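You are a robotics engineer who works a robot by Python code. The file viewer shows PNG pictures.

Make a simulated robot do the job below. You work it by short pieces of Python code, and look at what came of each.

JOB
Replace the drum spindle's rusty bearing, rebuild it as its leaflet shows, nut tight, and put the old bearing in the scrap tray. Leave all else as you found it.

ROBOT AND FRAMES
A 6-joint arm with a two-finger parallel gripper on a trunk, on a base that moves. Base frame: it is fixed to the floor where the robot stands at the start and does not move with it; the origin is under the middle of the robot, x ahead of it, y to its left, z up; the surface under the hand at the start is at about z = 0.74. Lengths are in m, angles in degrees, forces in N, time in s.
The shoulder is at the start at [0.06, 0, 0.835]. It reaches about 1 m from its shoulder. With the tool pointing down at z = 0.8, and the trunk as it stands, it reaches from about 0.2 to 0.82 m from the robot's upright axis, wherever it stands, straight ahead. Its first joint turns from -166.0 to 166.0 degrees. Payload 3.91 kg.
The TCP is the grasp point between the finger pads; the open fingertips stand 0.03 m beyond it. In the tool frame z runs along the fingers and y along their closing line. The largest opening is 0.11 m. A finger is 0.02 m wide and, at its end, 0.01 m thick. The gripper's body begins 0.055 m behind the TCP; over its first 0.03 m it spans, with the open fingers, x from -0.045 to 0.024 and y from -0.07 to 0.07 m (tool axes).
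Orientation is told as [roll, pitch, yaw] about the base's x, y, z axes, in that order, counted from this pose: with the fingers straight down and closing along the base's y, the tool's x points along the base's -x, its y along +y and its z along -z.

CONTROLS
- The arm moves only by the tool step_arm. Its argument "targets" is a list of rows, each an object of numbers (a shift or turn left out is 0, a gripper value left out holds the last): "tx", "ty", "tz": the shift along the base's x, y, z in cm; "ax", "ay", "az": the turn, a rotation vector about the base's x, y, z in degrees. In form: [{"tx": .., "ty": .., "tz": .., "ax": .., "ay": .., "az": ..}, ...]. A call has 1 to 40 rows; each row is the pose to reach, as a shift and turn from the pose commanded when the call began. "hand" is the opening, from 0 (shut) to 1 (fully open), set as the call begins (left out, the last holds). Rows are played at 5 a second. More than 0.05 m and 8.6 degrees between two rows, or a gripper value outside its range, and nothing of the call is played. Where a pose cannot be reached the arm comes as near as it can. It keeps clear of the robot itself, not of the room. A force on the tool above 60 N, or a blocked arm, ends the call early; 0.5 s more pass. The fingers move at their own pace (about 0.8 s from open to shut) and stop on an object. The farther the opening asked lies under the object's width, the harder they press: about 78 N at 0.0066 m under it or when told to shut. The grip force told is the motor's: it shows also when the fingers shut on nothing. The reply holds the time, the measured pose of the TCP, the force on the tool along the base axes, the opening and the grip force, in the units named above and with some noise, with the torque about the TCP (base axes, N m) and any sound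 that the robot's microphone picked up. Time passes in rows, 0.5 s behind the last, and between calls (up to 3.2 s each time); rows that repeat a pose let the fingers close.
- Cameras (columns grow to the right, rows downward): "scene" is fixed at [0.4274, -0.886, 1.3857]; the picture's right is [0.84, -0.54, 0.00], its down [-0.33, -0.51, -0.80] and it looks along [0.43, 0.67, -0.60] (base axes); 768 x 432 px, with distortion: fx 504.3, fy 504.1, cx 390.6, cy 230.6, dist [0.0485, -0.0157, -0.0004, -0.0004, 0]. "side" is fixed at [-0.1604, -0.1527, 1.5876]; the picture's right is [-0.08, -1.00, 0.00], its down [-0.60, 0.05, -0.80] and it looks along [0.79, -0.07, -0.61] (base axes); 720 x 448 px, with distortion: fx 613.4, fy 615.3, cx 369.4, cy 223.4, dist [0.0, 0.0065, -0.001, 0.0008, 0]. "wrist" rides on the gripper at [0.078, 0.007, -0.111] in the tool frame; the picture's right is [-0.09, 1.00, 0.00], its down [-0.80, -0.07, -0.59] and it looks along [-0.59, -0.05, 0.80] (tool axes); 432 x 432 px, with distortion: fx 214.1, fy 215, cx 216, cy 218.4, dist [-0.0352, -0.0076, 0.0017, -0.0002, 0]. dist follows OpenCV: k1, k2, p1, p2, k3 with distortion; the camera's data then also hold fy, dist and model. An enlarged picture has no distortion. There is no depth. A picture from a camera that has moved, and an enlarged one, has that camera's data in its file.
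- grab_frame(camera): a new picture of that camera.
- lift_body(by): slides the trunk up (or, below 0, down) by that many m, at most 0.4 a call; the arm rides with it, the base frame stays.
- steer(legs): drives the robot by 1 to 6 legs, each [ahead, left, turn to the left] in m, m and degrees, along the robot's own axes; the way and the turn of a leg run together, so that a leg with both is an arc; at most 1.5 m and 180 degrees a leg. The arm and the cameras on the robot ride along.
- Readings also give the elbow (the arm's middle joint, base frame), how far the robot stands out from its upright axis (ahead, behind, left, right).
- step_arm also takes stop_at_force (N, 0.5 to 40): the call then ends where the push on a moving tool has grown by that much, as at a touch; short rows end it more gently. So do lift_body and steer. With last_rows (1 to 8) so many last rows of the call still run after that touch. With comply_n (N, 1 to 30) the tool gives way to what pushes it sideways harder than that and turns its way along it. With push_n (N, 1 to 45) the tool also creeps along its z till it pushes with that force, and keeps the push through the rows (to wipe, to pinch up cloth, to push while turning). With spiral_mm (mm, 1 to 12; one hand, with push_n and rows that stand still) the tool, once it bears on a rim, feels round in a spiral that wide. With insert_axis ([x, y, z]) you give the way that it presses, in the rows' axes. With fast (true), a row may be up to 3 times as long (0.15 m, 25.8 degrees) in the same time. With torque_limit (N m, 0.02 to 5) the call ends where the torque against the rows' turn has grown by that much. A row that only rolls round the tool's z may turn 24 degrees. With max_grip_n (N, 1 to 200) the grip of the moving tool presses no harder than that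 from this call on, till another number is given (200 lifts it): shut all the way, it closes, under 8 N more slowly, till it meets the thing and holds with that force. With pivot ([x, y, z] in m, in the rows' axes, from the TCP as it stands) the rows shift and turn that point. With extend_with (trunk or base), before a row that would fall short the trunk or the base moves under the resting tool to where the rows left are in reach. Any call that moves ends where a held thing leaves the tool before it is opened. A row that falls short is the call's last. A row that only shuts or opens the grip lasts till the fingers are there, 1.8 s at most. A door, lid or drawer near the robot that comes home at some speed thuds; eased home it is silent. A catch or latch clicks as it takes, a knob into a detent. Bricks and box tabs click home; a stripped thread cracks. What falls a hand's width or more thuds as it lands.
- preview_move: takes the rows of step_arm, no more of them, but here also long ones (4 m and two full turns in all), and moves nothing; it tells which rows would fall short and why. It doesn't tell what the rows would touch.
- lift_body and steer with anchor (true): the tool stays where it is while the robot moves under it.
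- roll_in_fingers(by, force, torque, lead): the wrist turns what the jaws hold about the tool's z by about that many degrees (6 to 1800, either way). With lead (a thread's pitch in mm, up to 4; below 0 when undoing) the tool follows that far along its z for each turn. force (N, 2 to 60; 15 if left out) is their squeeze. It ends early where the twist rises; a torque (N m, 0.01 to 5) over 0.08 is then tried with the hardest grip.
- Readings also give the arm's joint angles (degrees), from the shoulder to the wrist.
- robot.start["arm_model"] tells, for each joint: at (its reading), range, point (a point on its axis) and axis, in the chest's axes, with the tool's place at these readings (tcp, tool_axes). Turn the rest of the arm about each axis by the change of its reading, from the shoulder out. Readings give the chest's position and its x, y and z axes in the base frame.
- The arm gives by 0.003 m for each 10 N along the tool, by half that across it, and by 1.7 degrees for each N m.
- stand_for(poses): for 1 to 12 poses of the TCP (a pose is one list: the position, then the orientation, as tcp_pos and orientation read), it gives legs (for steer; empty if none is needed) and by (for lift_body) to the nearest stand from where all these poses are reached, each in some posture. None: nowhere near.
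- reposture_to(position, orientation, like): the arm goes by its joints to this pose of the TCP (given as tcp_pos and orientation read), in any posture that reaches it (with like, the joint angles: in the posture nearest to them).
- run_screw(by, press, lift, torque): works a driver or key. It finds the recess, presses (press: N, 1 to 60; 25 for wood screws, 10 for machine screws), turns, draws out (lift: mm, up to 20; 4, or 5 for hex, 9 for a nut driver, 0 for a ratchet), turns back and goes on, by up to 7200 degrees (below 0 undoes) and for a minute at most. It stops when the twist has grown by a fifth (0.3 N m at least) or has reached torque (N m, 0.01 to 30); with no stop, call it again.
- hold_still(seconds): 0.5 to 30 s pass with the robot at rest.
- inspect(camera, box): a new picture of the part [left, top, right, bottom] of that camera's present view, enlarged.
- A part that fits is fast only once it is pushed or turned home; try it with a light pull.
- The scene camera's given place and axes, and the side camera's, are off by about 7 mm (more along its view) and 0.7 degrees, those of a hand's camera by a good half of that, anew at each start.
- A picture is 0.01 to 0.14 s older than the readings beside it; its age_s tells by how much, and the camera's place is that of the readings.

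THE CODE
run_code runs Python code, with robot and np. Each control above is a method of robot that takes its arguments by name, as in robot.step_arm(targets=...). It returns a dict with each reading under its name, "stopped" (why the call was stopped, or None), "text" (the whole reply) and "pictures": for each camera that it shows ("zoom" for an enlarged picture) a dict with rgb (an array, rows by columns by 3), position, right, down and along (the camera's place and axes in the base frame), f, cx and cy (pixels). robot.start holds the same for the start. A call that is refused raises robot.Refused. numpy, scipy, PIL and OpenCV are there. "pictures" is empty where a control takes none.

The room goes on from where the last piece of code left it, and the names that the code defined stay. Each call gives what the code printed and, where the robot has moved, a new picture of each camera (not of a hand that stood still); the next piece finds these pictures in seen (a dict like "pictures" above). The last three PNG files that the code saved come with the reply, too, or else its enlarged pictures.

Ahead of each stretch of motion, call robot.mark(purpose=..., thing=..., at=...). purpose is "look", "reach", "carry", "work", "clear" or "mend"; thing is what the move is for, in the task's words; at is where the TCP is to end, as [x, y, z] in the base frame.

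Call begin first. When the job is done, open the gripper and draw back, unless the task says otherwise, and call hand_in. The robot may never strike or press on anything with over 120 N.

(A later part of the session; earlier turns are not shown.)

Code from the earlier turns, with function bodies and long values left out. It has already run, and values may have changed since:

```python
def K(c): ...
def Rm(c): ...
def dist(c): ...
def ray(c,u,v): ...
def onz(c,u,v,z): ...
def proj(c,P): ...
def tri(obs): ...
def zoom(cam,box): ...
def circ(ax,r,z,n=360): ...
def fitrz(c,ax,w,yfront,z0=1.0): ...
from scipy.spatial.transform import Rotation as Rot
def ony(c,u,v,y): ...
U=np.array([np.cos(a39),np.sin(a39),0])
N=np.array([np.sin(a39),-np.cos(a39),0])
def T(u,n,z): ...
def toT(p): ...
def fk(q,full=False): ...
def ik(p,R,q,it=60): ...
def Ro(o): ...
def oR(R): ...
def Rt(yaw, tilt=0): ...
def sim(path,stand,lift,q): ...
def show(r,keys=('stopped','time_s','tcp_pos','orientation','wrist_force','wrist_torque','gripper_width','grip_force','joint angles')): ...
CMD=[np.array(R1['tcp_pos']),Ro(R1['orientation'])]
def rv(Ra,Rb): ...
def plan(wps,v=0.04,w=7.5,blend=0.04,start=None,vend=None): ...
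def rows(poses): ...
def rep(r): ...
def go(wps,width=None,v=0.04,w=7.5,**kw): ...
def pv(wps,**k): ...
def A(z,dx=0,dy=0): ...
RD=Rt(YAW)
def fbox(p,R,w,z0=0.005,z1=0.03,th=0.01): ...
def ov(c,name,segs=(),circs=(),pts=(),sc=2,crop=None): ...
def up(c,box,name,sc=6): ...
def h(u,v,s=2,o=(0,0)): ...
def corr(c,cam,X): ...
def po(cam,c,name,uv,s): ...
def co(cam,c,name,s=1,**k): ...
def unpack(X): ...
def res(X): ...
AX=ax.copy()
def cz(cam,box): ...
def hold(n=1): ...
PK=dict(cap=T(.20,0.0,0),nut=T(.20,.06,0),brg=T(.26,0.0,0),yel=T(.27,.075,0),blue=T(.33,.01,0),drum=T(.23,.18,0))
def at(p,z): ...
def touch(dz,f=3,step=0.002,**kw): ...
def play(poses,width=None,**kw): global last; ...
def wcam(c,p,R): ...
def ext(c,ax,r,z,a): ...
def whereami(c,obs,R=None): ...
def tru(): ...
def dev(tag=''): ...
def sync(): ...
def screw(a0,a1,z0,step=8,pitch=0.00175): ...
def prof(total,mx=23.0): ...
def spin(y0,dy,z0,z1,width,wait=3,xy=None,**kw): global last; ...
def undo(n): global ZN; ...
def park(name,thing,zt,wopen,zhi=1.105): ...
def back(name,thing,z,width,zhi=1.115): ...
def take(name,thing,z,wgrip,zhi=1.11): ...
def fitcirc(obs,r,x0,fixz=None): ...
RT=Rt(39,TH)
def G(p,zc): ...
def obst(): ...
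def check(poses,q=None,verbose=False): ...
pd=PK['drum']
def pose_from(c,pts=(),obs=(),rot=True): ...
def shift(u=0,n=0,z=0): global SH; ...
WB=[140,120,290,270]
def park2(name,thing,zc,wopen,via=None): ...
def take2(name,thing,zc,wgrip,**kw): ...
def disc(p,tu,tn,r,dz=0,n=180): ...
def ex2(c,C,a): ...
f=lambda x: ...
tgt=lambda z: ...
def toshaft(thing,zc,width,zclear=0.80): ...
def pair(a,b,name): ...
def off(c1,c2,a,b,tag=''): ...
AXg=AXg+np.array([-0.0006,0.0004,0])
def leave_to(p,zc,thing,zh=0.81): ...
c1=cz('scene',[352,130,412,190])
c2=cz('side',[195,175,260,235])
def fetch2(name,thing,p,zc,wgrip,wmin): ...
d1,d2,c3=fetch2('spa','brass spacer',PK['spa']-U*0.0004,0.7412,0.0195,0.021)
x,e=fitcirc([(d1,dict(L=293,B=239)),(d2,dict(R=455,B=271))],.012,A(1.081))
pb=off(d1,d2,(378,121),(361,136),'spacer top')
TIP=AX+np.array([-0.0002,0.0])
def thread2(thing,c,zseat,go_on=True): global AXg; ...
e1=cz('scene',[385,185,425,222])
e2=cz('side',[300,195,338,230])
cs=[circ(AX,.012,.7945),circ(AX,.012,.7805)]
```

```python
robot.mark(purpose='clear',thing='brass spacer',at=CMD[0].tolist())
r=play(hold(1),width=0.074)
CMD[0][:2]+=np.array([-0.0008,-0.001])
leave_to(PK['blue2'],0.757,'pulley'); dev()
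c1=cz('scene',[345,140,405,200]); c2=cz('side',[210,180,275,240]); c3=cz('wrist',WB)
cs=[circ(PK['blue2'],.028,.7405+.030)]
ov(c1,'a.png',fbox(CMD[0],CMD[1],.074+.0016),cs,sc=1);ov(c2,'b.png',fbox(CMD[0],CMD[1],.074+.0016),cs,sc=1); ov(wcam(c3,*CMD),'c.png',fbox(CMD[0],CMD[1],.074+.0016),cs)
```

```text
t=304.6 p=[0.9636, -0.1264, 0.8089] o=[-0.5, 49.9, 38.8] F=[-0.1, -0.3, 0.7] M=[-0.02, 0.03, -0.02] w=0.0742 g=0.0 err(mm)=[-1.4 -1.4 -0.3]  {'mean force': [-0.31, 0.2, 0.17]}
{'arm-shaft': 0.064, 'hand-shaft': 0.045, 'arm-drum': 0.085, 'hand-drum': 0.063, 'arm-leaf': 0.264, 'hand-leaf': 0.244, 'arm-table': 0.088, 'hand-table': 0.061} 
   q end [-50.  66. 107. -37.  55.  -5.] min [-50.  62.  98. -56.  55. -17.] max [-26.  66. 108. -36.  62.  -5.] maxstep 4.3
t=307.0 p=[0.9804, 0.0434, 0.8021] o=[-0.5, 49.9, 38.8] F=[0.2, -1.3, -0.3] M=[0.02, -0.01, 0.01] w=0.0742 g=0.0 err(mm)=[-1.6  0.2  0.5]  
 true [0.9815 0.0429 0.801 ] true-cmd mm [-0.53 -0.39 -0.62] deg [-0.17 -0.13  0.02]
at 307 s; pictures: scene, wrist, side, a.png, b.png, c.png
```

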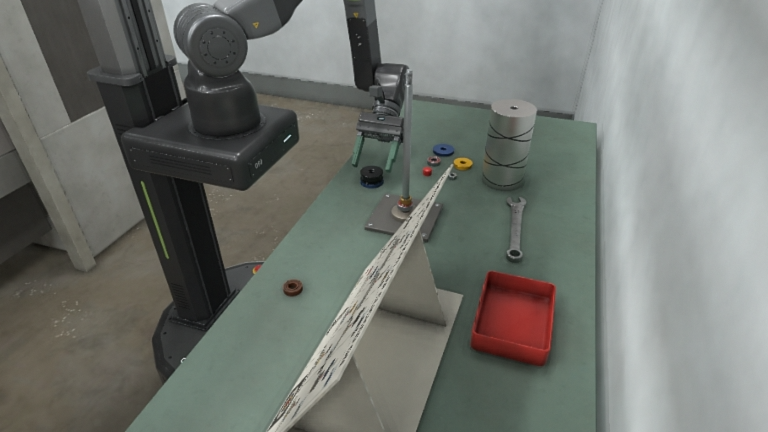

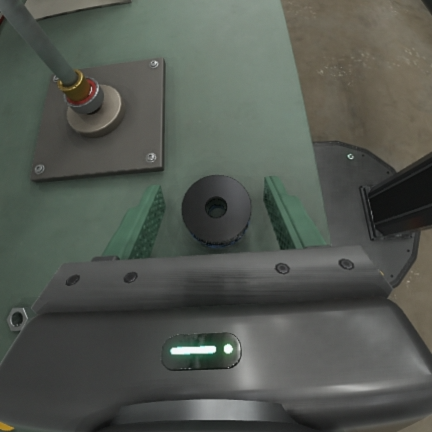

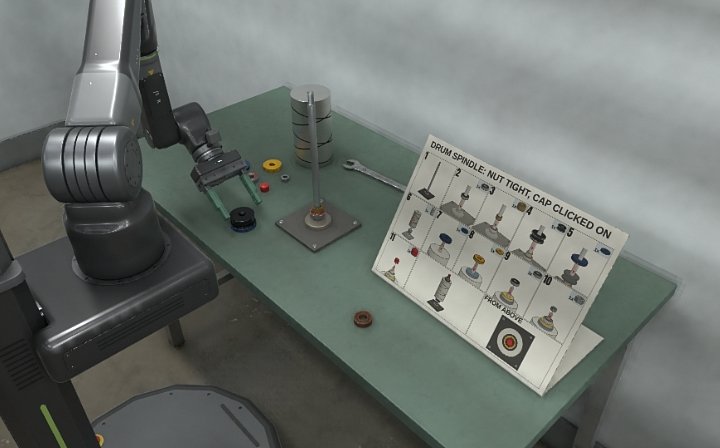

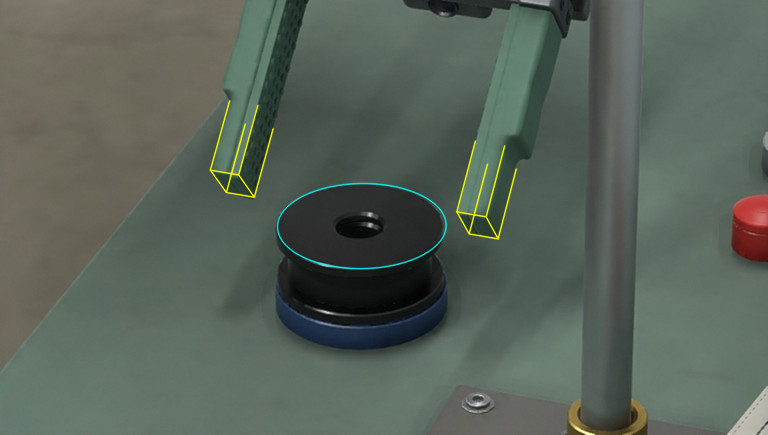

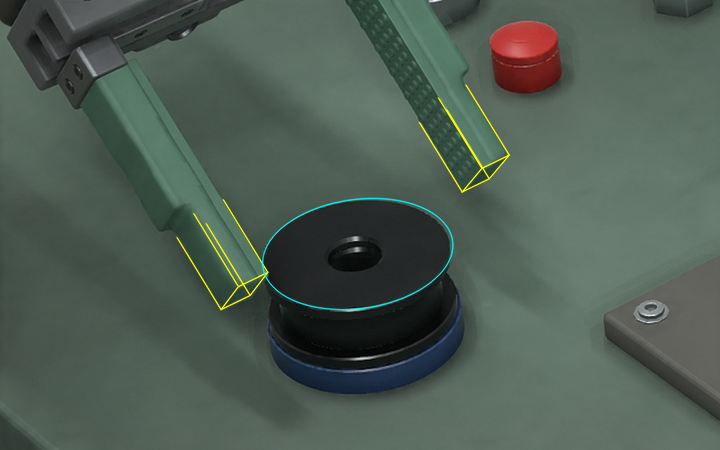

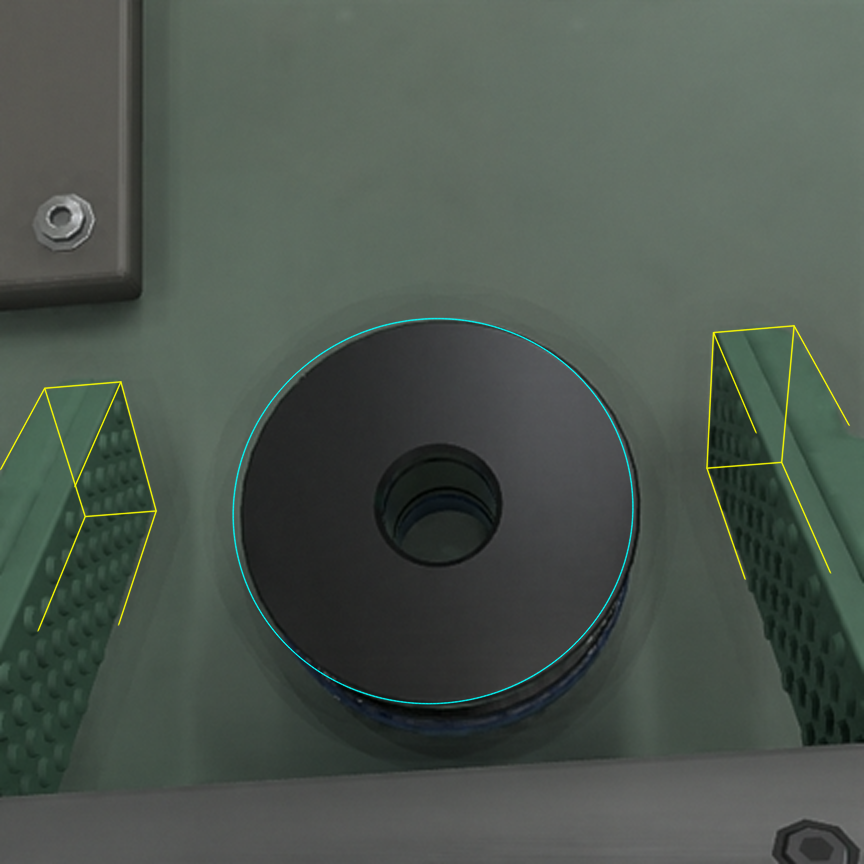

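```python
d1,d2,c3=fetch2('pul','pulley',PK['blue2']-N*0.001,0.7508,0.052,0.053)
d1=cz('scene',[385,38,435,82]); d2=cz('side',[288,60,332,100])
```

```text
t=308.5 p=[0.9806, 0.044, 0.7773] o=[-0.5, 49.9, 38.8] F=[0.0, -0.5, 0.7] M=[-0.04, -0.01, -0.01] w=0.0742 g=0.0 err(mm)=[-0.8 -0.  -0.1]  
t=309.8 p=[0.9817, 0.0438, 0.7764] o=[-0.3, 50.1, 38.8] F=[-1.0, -1.2, 2.0] M=[0.01, -0.02, 0.0] w=0.0546 g=30.8 err(mm)=[ 0.3 -0.2 -1. ]  {'mean force': [-0.06, 0.07, 0.51]}
{'arm-shaft': 0.109, 'hand-shaft': 0.095, 'arm-drum': 0.201, 'hand-drum': 0.165, 'arm-leaf': 0.329, 'hand-leaf': 0.293, 'arm-table': 0.07, 'hand-table': 0.043} 
   q end [-27.  30.  99. -44.  82. -45.] min [-51.  27.  99. -44.  54. -46.] max [-27.  69. 110. -32.  87.  -4.] maxstep 5.7
t=313.5 p=[0.9651, -0.1257, 1.108] o=[-0.2, 50.1, 38.8] F=[0.1, -0.2, -1.6] M=[-0.03, -0.01, 0.0] w=0.0546 g=30.7 err(mm)=[ 0.8 -0.2 -0.6]  
 true [ 0.9652 -0.1262  1.1072] true-cmd mm [ 0.95 -0.63 -1.4 ] deg [-0.11 -0.   -0.12]
at 313 s; pictures: scene, wrist, side, 358_zoom.png, 359_zoom.png, 360_zoom.png
```

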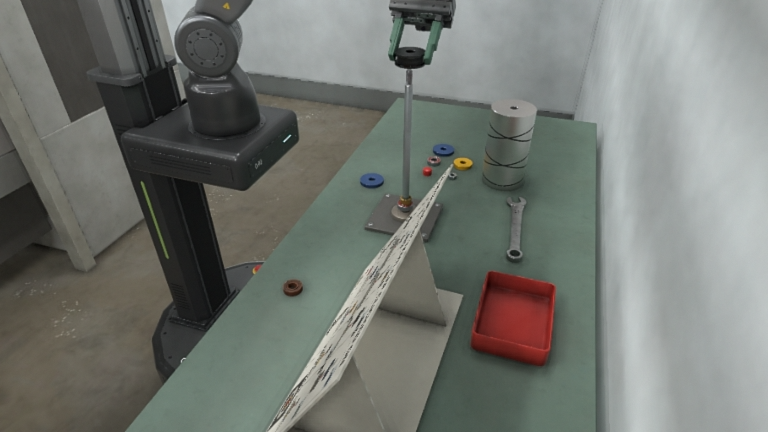

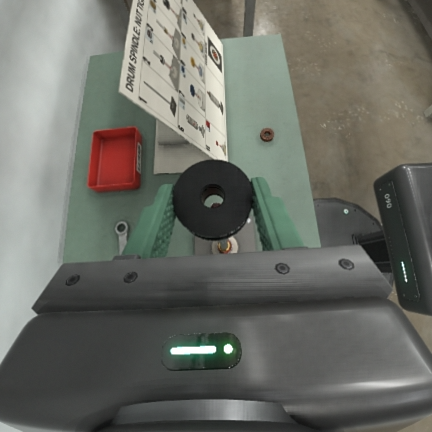

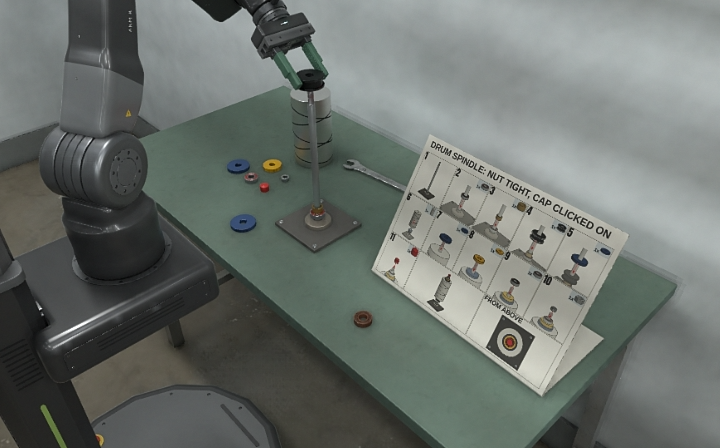

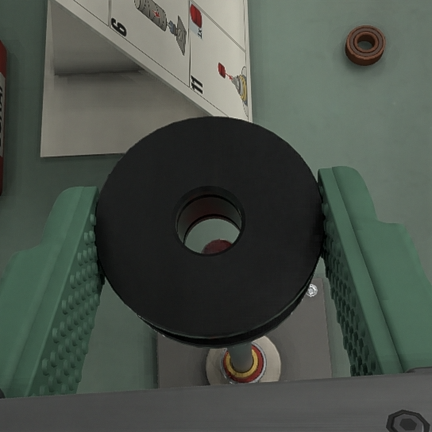

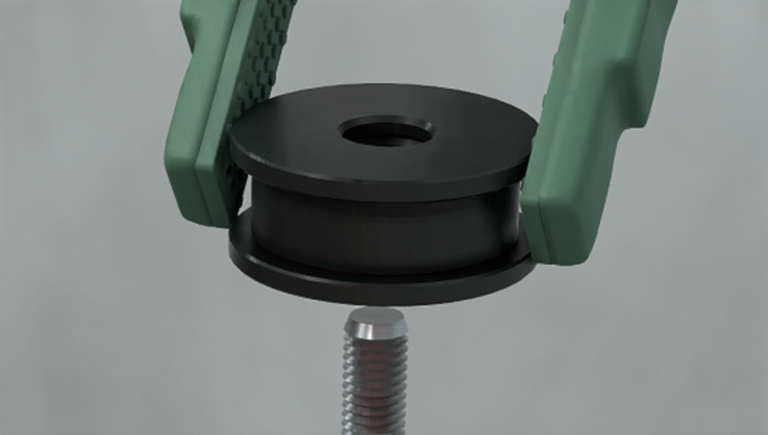

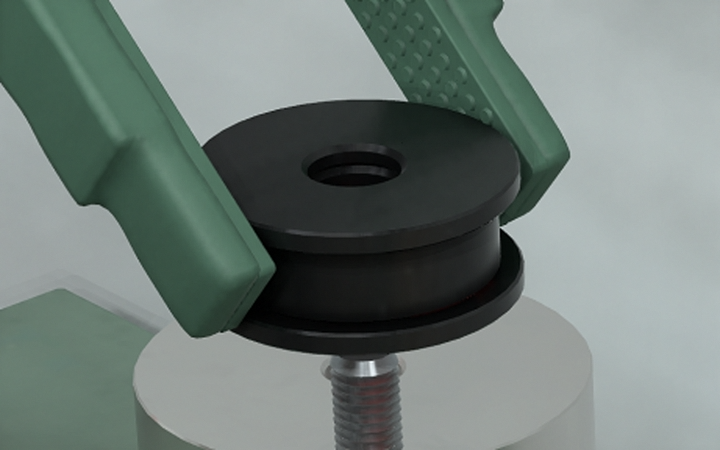

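```python
x,e=fitcirc([(d1,dict(L=229,B=307)),(d2,dict(R=524,B=356))],.028,A(1.081)); print(x,e,(x[:2]-AX)*1000)
pb=off(d1,d2,(388,131),(354,165),'pulley top')
ok=thread2('pulley',(x+pb)/2,0.796)
e1=cz('scene',[380,172,432,222]); e2=cz('side',[295,183,345,230])
cs=[circ(AX,.028,.8165),circ(AX,.0277,.7949)]
ov(e1,'a.png',circs=cs,sc=1); ov(e2,'b.png',circs=cs,sc=1)
```

```text
[ 0.9532 -0.1355  1.0797] [ 0.3 -0.9  0.1  0.9] [ 1.1799 -0.0732]
pulley top z 1.1016 xy off mm [ 1.05 -0.22] u,n [0.68 0.83] miss 0.16
corr mm [-1.3128  0.1449]
t=317.0 p=[0.9645, -0.1267, 1.0482] o=[-0.2, 50.1, 38.7] F=[0.0, -0.1, -1.1] M=[0.01, -0.03, -0.02] w=0.0546 g=30.6 err(mm)=[ 1.6 -1.3 -0.4]  
t=320.0 p=[0.9637, -0.1265, 0.8277] o=[-0.2, 50.2, 38.7] F=[0.3, 0.3, -1.5] M=[0.01, -0.07, 0.0] w=0.0546 g=31.3 err(mm)=[ 0.8 -1.1 -0.9]  
t=321.5 p=[0.9637, -0.1249, 0.8233] o=[-0.2, 50.2, 38.7] F=[0.2, -0.9, -1.1] M=[0.0, -0.01, 0.01] w=0.0546 g=30.9 err(mm)=[0.8 0.5 0. ] STOP:stopped in row 5: the force on the tool changed by as much as was asked; the commanded pose now lies on the row's line, as far along as the tool got 
zc 0.7967000000000001
at 321 s; pictures: scene, wrist, side, a.png, b.png
```

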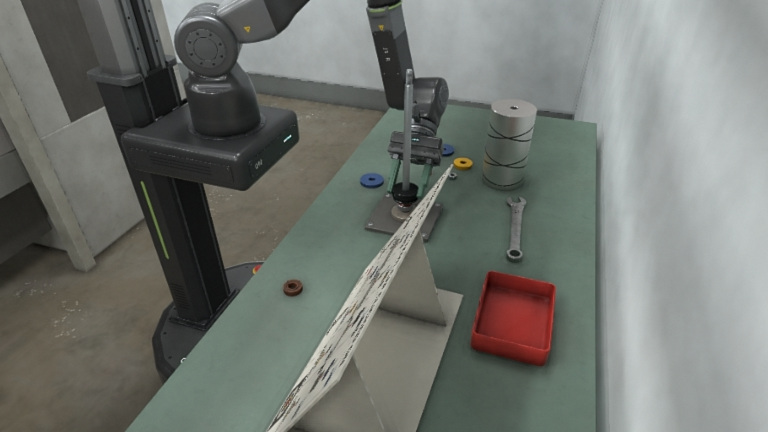

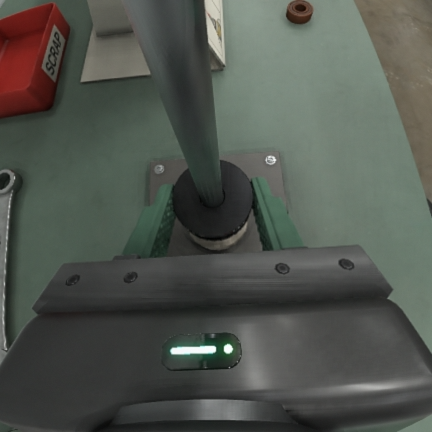

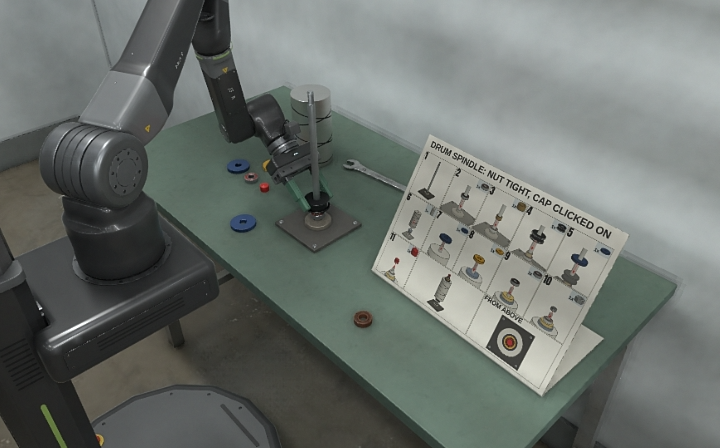

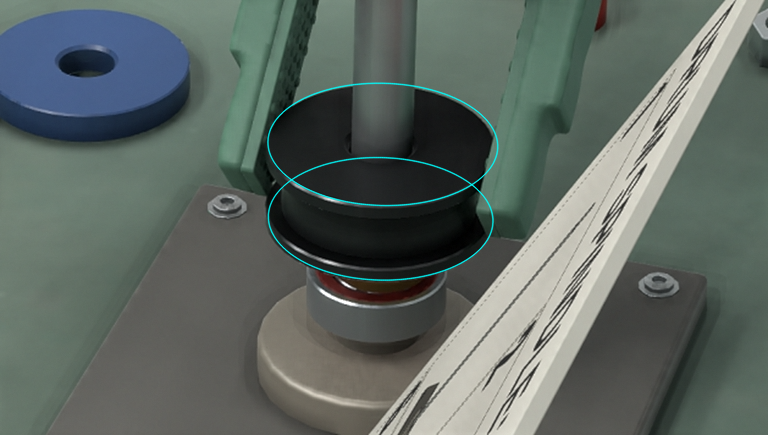

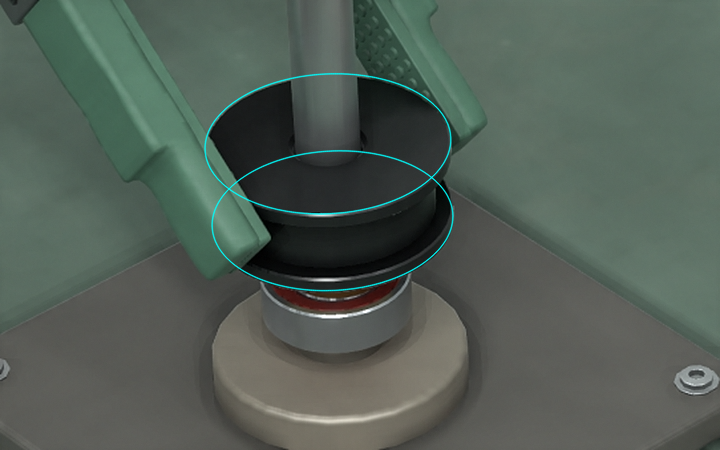

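```python
robot.mark(purpose='clear',thing='pulley',at=CMD[0].tolist())
r=play(hold(1),width=0.076)
CMD[0][:2]+=np.array([0.0005,-0.0003])
leave_to(PK['blue2'],0.7415,'lower blue disc',zh=0.805); dev()
c3=cz('wrist',WB)
cs=[circ(PK['blue2'],.029,.7405+.0085)]
ov(wcam(c3,*CMD),'c.png',fbox(CMD[0],CMD[1],.076+.0016),cs)
```

```text
t=322.3 p=[0.9633, -0.1253, 0.823] o=[0.0, 50.1, 38.9] F=[-0.1, 0.0, 0.1] M=[0.01, 0.0, 0.05] w=0.0756 g=0.1 err(mm)=[ 0.4  0.1 -0.3]  {'mean force': [0.2, 0.14, 0.24]}
{'arm-shaft': 0.063, 'hand-shaft': 0.045, 'arm-drum': 0.087, 'hand-drum': 0.062, 'arm-leaf': 0.265, 'hand-leaf': 0.244, 'arm-table': 0.072, 'hand-table': 0.046} 
   q end [-50.  69. 106. -38.  54.  -4.] min [-50.  62.  99. -56.  54. -18.] max [-26.  69. 108. -36.  63.  -4.] maxstep 4.3
t=324.7 p=[0.9819, 0.0448, 0.7874] o=[0.1, 49.9, 39.2] F=[-0.3, 0.1, 0.1] M=[0.01, -0.02, -0.02] w=0.0756 g=0.1 err(mm)=[-0.1  1.6  1.3]  
 true [0.9809 0.0448 0.7854] true-cmd mm [-1.14  1.59 -0.71] deg [ 0.27 -0.06  0.13]
at 325 s; pictures: scene, wrist, side, c.png
```

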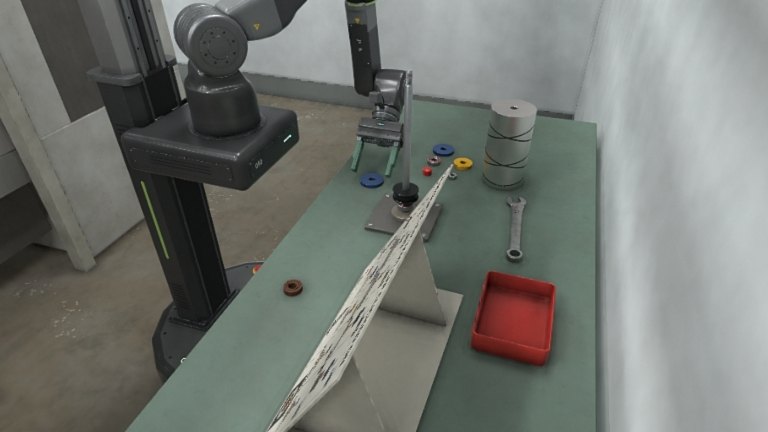

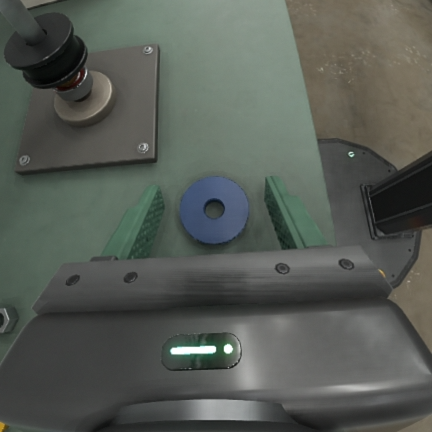

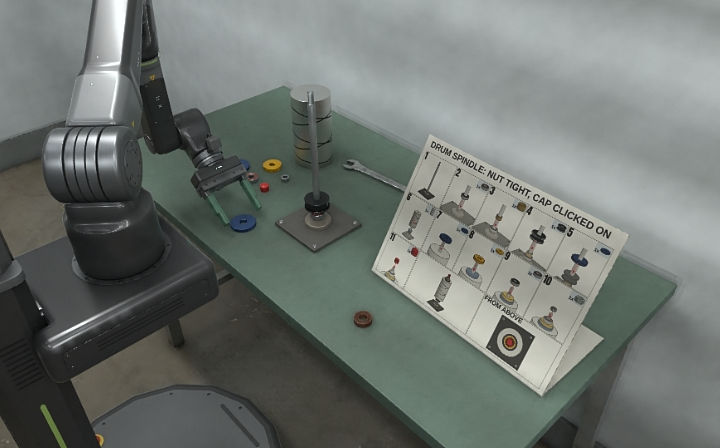

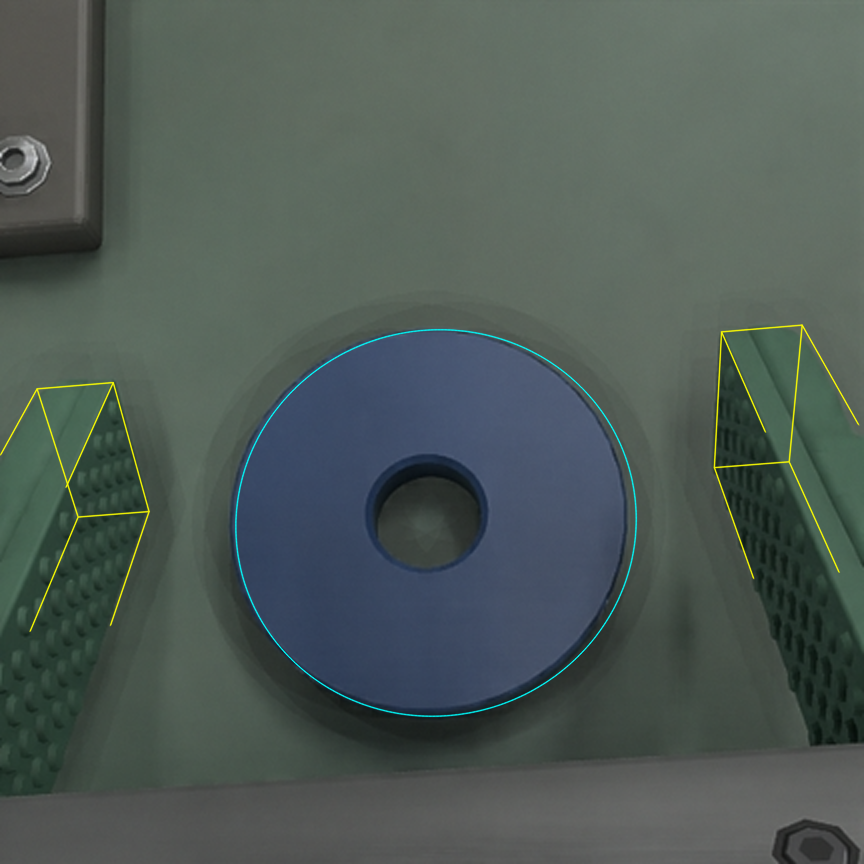

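```python
shift(0.3,-1.0,0)
d1,d2,c3=fetch2('blue2','lower blue disc',PK['blue2'],0.7413,0.0535,0.055)
d1=cz('scene',[385,38,435,82]); d2=cz('side',[288,60,332,100])
```

```text
t=325.8 p=[0.9823, 0.0426, 0.7684] o=[0.1, 50.0, 39.2] F=[-0.3, 0.2, -0.4] M=[0.03, 0.01, -0.02] w=0.0756 g=0.0 err(mm)=[ 0.3 -0.6  0.5]  
t=327.2 p=[0.982, 0.043, 0.768] o=[0.2, 50.0, 39.3] F=[-0.6, -0.6, 0.9] M=[0.0, 0.0, 0.01] w=0.0567 g=38.1 err(mm)=[ 0.  -0.2  0.1]  {'mean force': [-0.14, -0.1, -0.2]}
{'arm-shaft': 0.109, 'hand-shaft': 0.095, 'arm-drum': 0.2, 'hand-drum': 0.164, 'arm-leaf': 0.329, 'hand-leaf': 0.293, 'arm-table': 0.06, 'hand-table': 0.034} 
   q end [-27.  30.  99. -44.  82. -45.] min [-51.  26.  99. -44.  53. -46.] max [-27.  70. 110. -32.  87.  -4.] maxstep 5.8
t=330.9 p=[0.9651, -0.1269, 1.1088] o=[0.2, 50.0, 39.2] F=[0.5, -0.7, -0.2] M=[0.01, 0.02, 0.04] w=0.0567 g=37.7 err(mm)=[ 0.8 -1.4  0.2]  
 true [ 0.9634 -0.1259  1.1073] true-cmd mm [-0.88 -0.34 -1.27] deg [ 0.19  0.19 -0.09]
at 331 s; pictures: scene, wrist, side, 379_zoom.png, 380_zoom.png, 381_zoom.png
```

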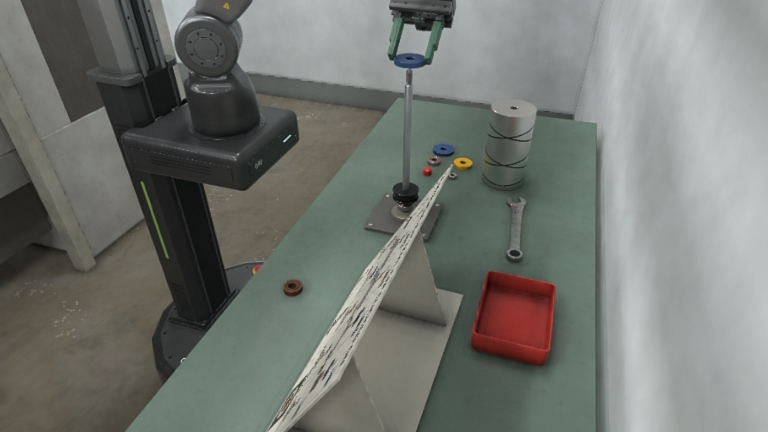

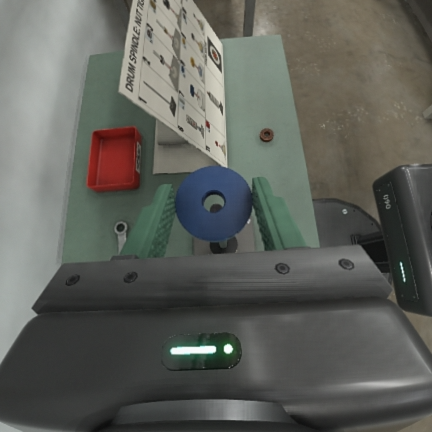

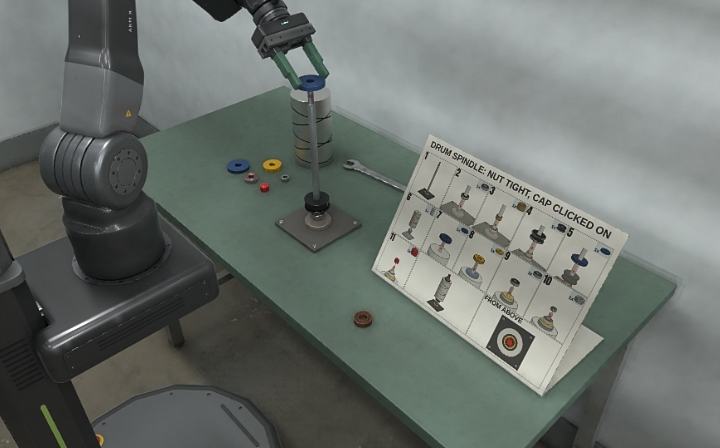

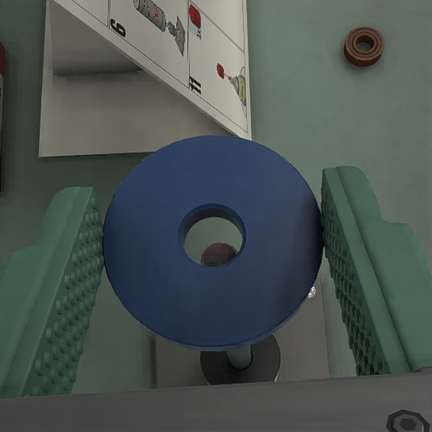

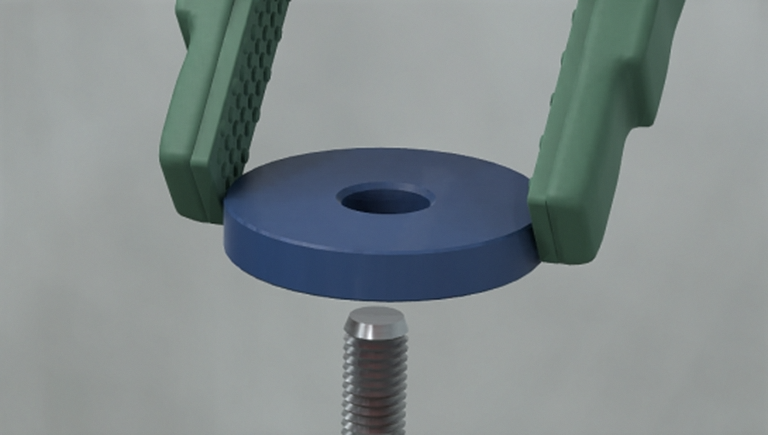

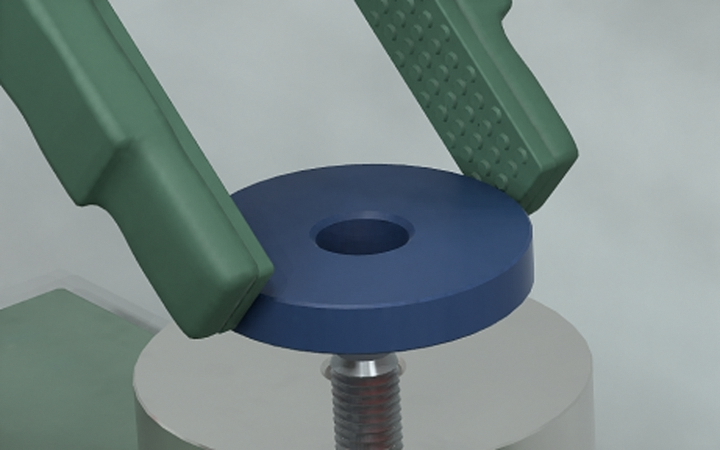

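```python
x,e=fitcirc([(d1,dict(L=224,B=302)),(d2,dict(R=534,B=354))],.029,A(1.081)); print(x,e,(x[:2]-AX)*1000)
pb=off(d1,d2,(385.5,198),(362,233),'disc top')
ok=thread2('lower blue disc',(x+pb)/2,0.818)
e1=cz('scene',[380,172,432,222]); e2=cz('side',[295,183,345,230])
cs=[circ(AX,.029,.8258),circ(AX,.029,.817)]
ov(e1,'a.png',circs=cs,sc=1); ov(e2,'b.png',circs=cs,sc=1)
```

```text
[ 0.9527 -0.1363  1.081 ] [-0.2  0.5 -0.1 -0.5] [ 0.7048 -0.7909]
disc top z 1.0899 xy off mm [ 0.38 -0.88] u,n [-0.26  0.93] miss 0.07
corr mm [-0.7434  0.8376]
t=334.4 p=[0.9637, -0.1261, 1.0482] o=[0.3, 50.0, 39.3] F=[-0.4, -0.3, -0.7] M=[0.0, -0.01, 0.02] w=0.0567 g=37.7 err(mm)=[ 0.2 -1.4 -0.4]  
t=337.4 p=[0.963, -0.1267, 0.8492] o=[0.3, 49.9, 39.2] F=[1.8, 1.4, -0.1] M=[0.02, -0.04, -0.01] w=0.0567 g=37.5 err(mm)=[-0.5 -2.  -1.4]  
t=338.9 p=[0.9641, -0.1255, 0.8451] o=[0.3, 49.9, 39.2] F=[0.0, -1.2, -0.2] M=[0.01, 0.02, 0.0] w=0.0567 g=37.4 err(mm)=[ 0.6 -0.8  0. ] STOP:stopped in row 5: the force on the tool changed by as much as was asked; the commanded pose now lies on the row's line, as far along as the tool got 
zc 0.8184999999999998
at 339 s; pictures: scene, wrist, side, a.png, b.png
```

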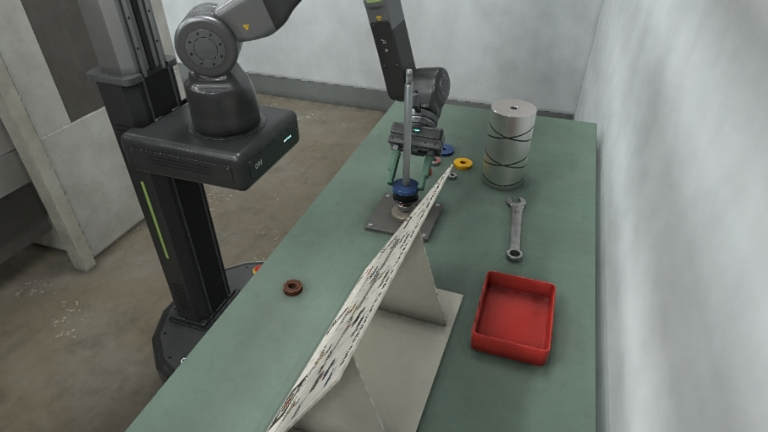

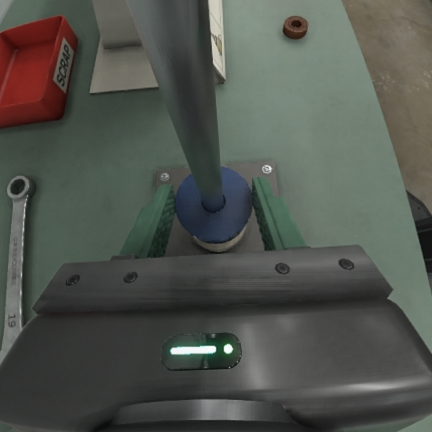

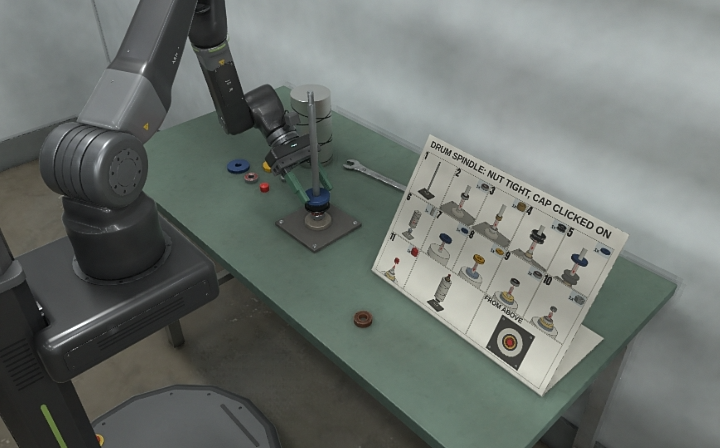

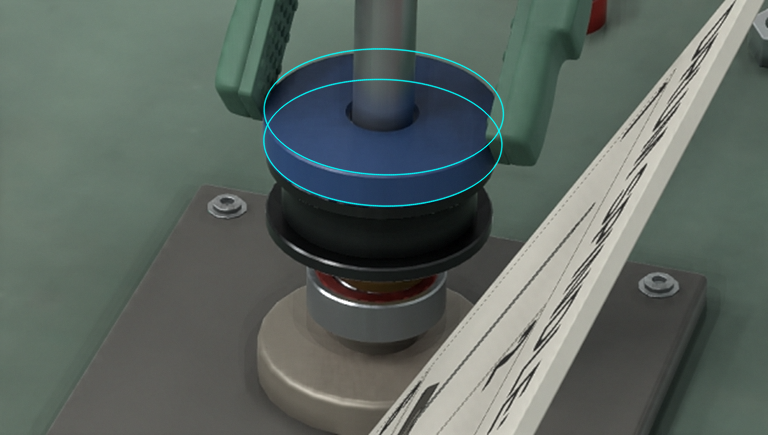

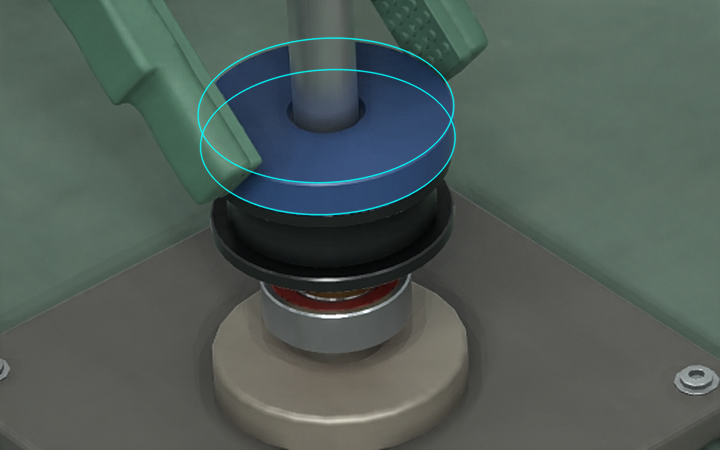

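```python
robot.mark(purpose='clear',thing='lower blue disc',at=CMD[0].tolist())
r=play(hold(1),width=0.11)
robot.mark(purpose='reach',thing='drum',at=at(pd,0.934).tolist())
w=[(G(T(.03,0,0),0.85),RT,0.025),(G(T(.10,0.0,0),0.94),RT),(at(pd,1.005),RD),(at(pd,0.972),RD,0.015)]
check(plan(w)); r=go(w); dev()
c3=cz('wrist',[100,100,330,330]); c1=cz('scene',[470,50,570,150])
cs=[circ(pd,.05,.7405+.1875),circ(pd,.009,.7405+.1875)]
ov(wcam(c3,*CMD),'c.png',fbox(CMD[0],CMD[1],.11+.0016),cs); ov(c1,'a.png',fbox(CMD[0],CMD[1],.11+.0016),cs,sc=1)
```

```text
t=340.3 p=[0.964, -0.1256, 0.8449] o=[0.0, 50.0, 39.1] F=[-0.2, -0.3, 0.5] M=[-0.02, -0.01, 0.03] w=0.1094 g=0.2 err(mm)=[ 0.5 -0.9 -0.2]  {'mean force': [0.0, 0.09, 0.08]}
{'arm-shaft': 0.063, 'hand-shaft': 0.045, 'arm-drum': 0.098, 'hand-drum': 0.063, 'arm-leaf': 0.268, 'hand-leaf': 0.245, 'arm-table': 0.137, 'hand-table': 0.111} 
   q end [-26.  55.  58.   0.  67. -36.] min [-37.  48.  57. -54.  58. -37.] max [-26.  61. 104.   0.  75. -17.] maxstep 5.5
t=343.8 p=[1.2442, -0.132, 0.9714] o=[-0.2, -0.1, 10.5] F=[0.7, -0.6, -0.3] M=[-0.02, 0.0, 0.0] w=0.1094 g=0.1 err(mm)=[ 0.2 -1.4 -0.6]  
 true [ 1.2461 -0.13    0.9717] true-cmd mm [ 2.12  0.58 -0.34] deg [-0.22 -0.28 -0.  ]
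at 344 s; pictures: scene, wrist, side, c.png, a.png
```

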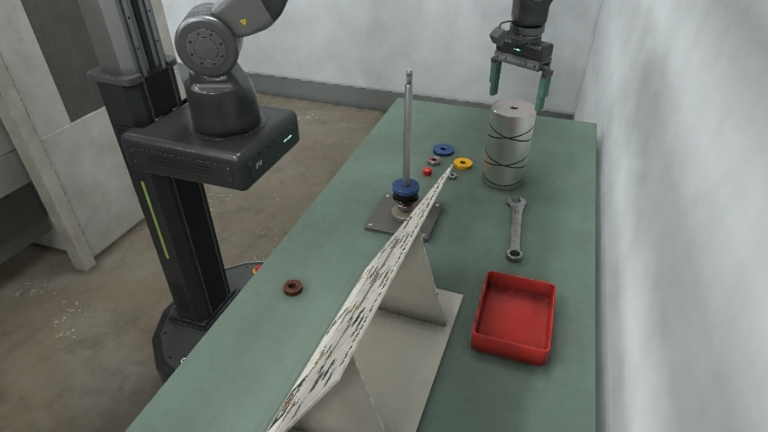

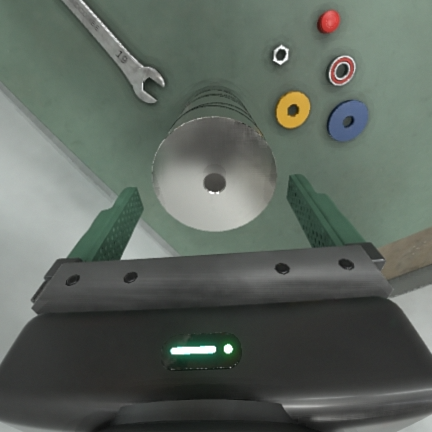

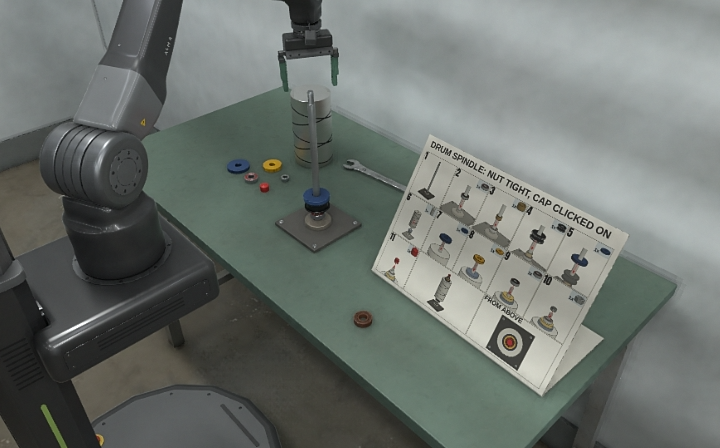

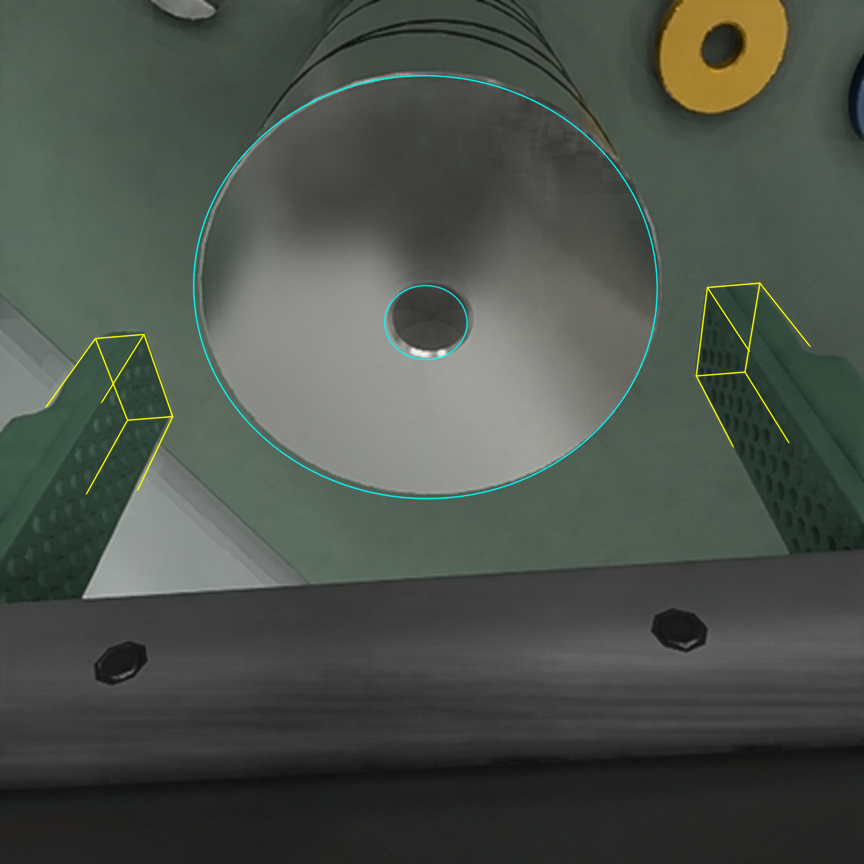

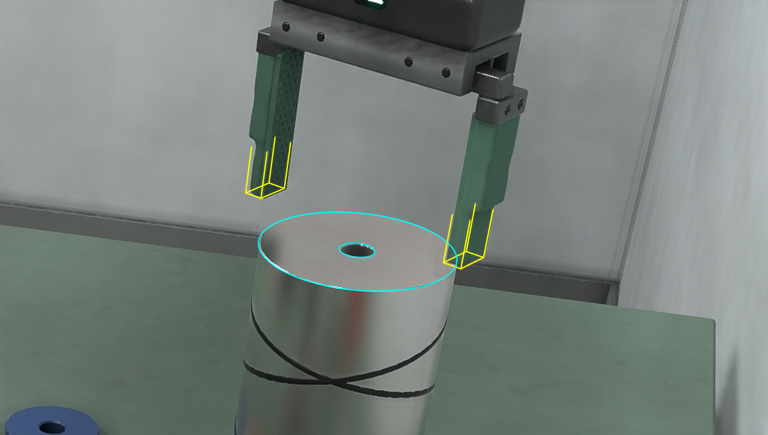

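```python
CMD[0]=CMD[0]+np.array([0.0005,-0.0009,0]); CMD[1]=Rot.from_rotvec(np.radians([-0.2,-0.15,0])).as_matrix()@RD
r=go([(at(pd,0.9345),RD,0.012)])
r=play(hold(4),width=0.09)
robot.mark(purpose='carry',thing='drum',at=A(1.275).tolist())
if r['grip_force']>60 and np.abs(r['wrist_force']).max()<8:
    w=[(at(pd,0.96),RD,0.012),(at(pd,1.27),RD,0.035),(A(1.29),RD,0.03),(A(1.275),RD,0.008)]
    r=go(w); dev()
c1=cz('scene',[360,0,460,100]); c2=cz('side',[265,20,360,115]); c3=cz('wrist',[100,100,330,330])
```

```text
t=345.3 p=[1.244, -0.1301, 0.9345] o=[0.1, 0.3, 10.4] F=[-0.4, 0.6, -0.5] M=[0.0, -0.02, -0.02] w=0.1094 g=0.1 err(mm)=[-0.   0.5 -0. ]  
t=346.6 p=[1.2444, -0.1305, 0.9343] o=[0.5, 0.1, 10.5] F=[0.8, 2.7, 1.6] M=[0.11, 0.33, 0.0] w=0.0998 g=77.7 err(mm)=[ 0.4  0.1 -0.2]  {'mean force': [-0.05, 0.25, 0.23]}
t=352.7 p=[0.9511, -0.1373, 1.2756] o=[0.2, 0.1, 10.4] F=[-0.5, -0.2, -13.2] M=[-0.03, 0.02, -0.02] w=0.0998 g=78.0 err(mm)=[-0.9 -1.8  0.6]  
 true [ 0.9525 -0.1351  1.277 ] true-cmd mm [0.54 0.33 1.96] deg [ 0.36 -0.02 -0.17]
at 353 s; pictures: scene, wrist, side, 399_zoom.png, 400_zoom.png, 401_zoom.png
```

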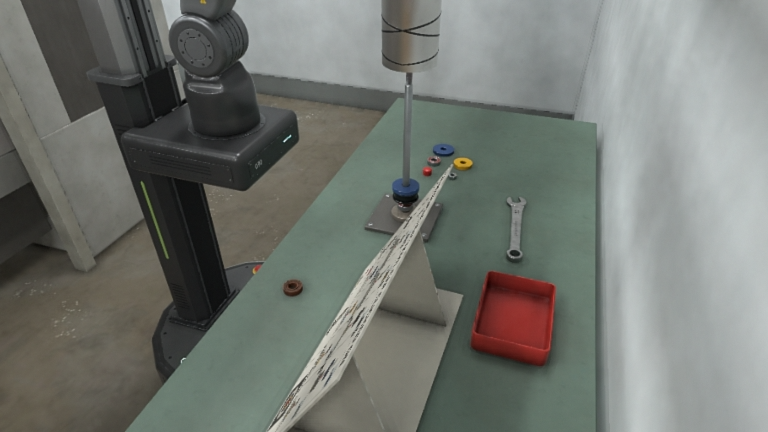

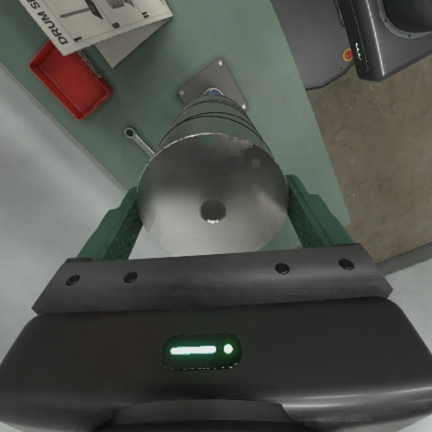

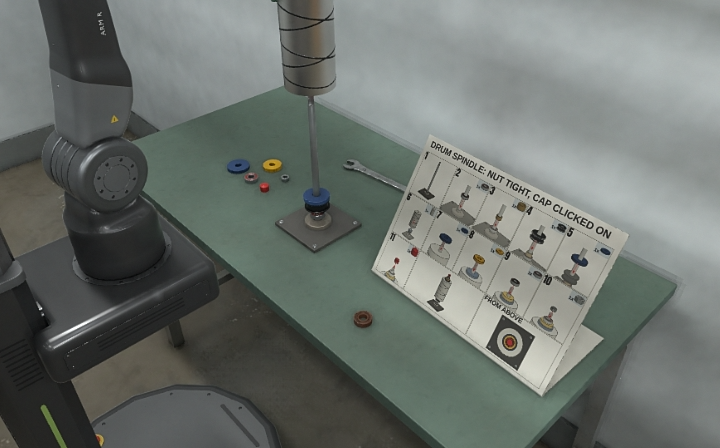

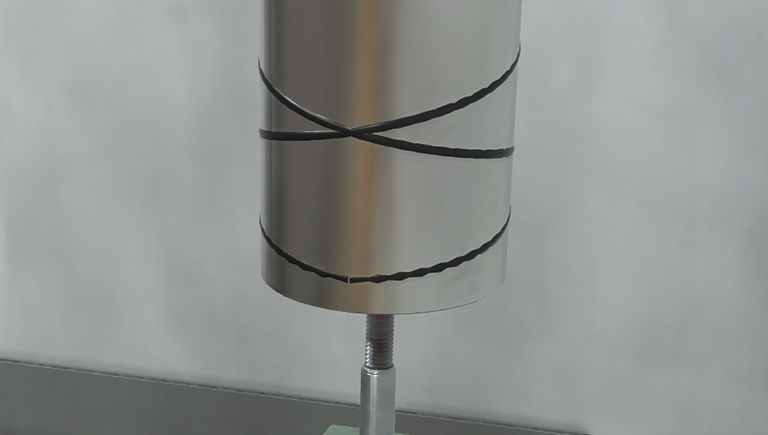

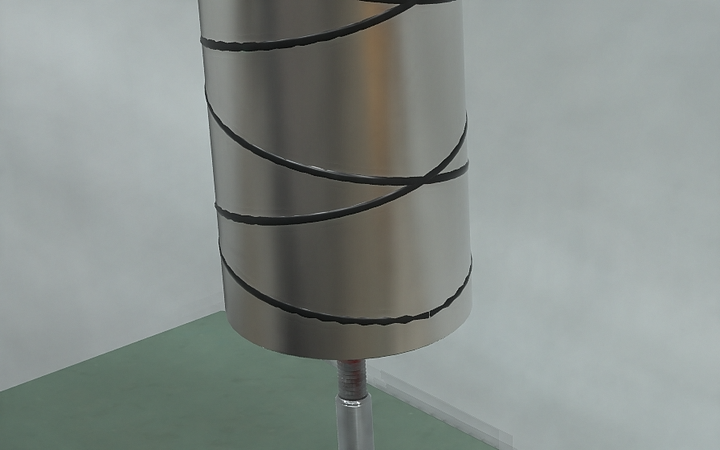

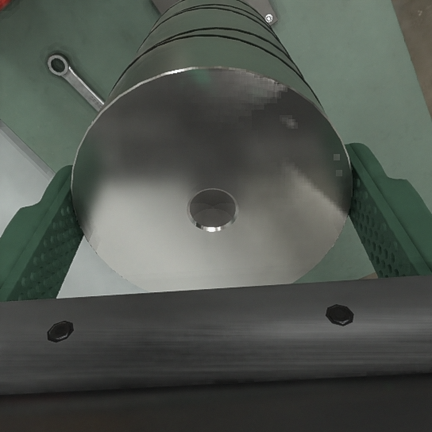

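```python
db,e=fitcirc([(c1,dict(L=261,R=506,B=314)),(c2,dict(L=227,R=472,B=360))],.05,A(1.085)); print(db,e,(db[:2]-AX)*1000)
AXd=np.r_[AX-(db[:2]-TIP)*0.7,0]; print((AXd[:2]-AX)*1000)
r=go([(at(AXd,1.268),RD,0.004),(at(AXd,1.215),RD,0.005)],stop_at_force=6)
c1=cz('scene',[360,20,460,120]); c2=cz('side',[265,40,360,135])
```

```text
[ 0.9522 -0.1363  1.0819] [-0.2  0.2  0.3 -1.   0.9 -0.2] [ 0.1831 -0.8008]
[-0.2682  0.5605]
t=355.8 p=[0.9532, -0.1347, 1.2157] o=[0.2, 0.2, 10.4] F=[-0.2, 0.2, -13.9] M=[-0.04, 0.15, 0.0] w=0.0998 g=77.7 err(mm)=[1.5 0.2 0.7]
at 356 s; pictures: scene, wrist, side, 404_zoom.png, 405_zoom.png
```

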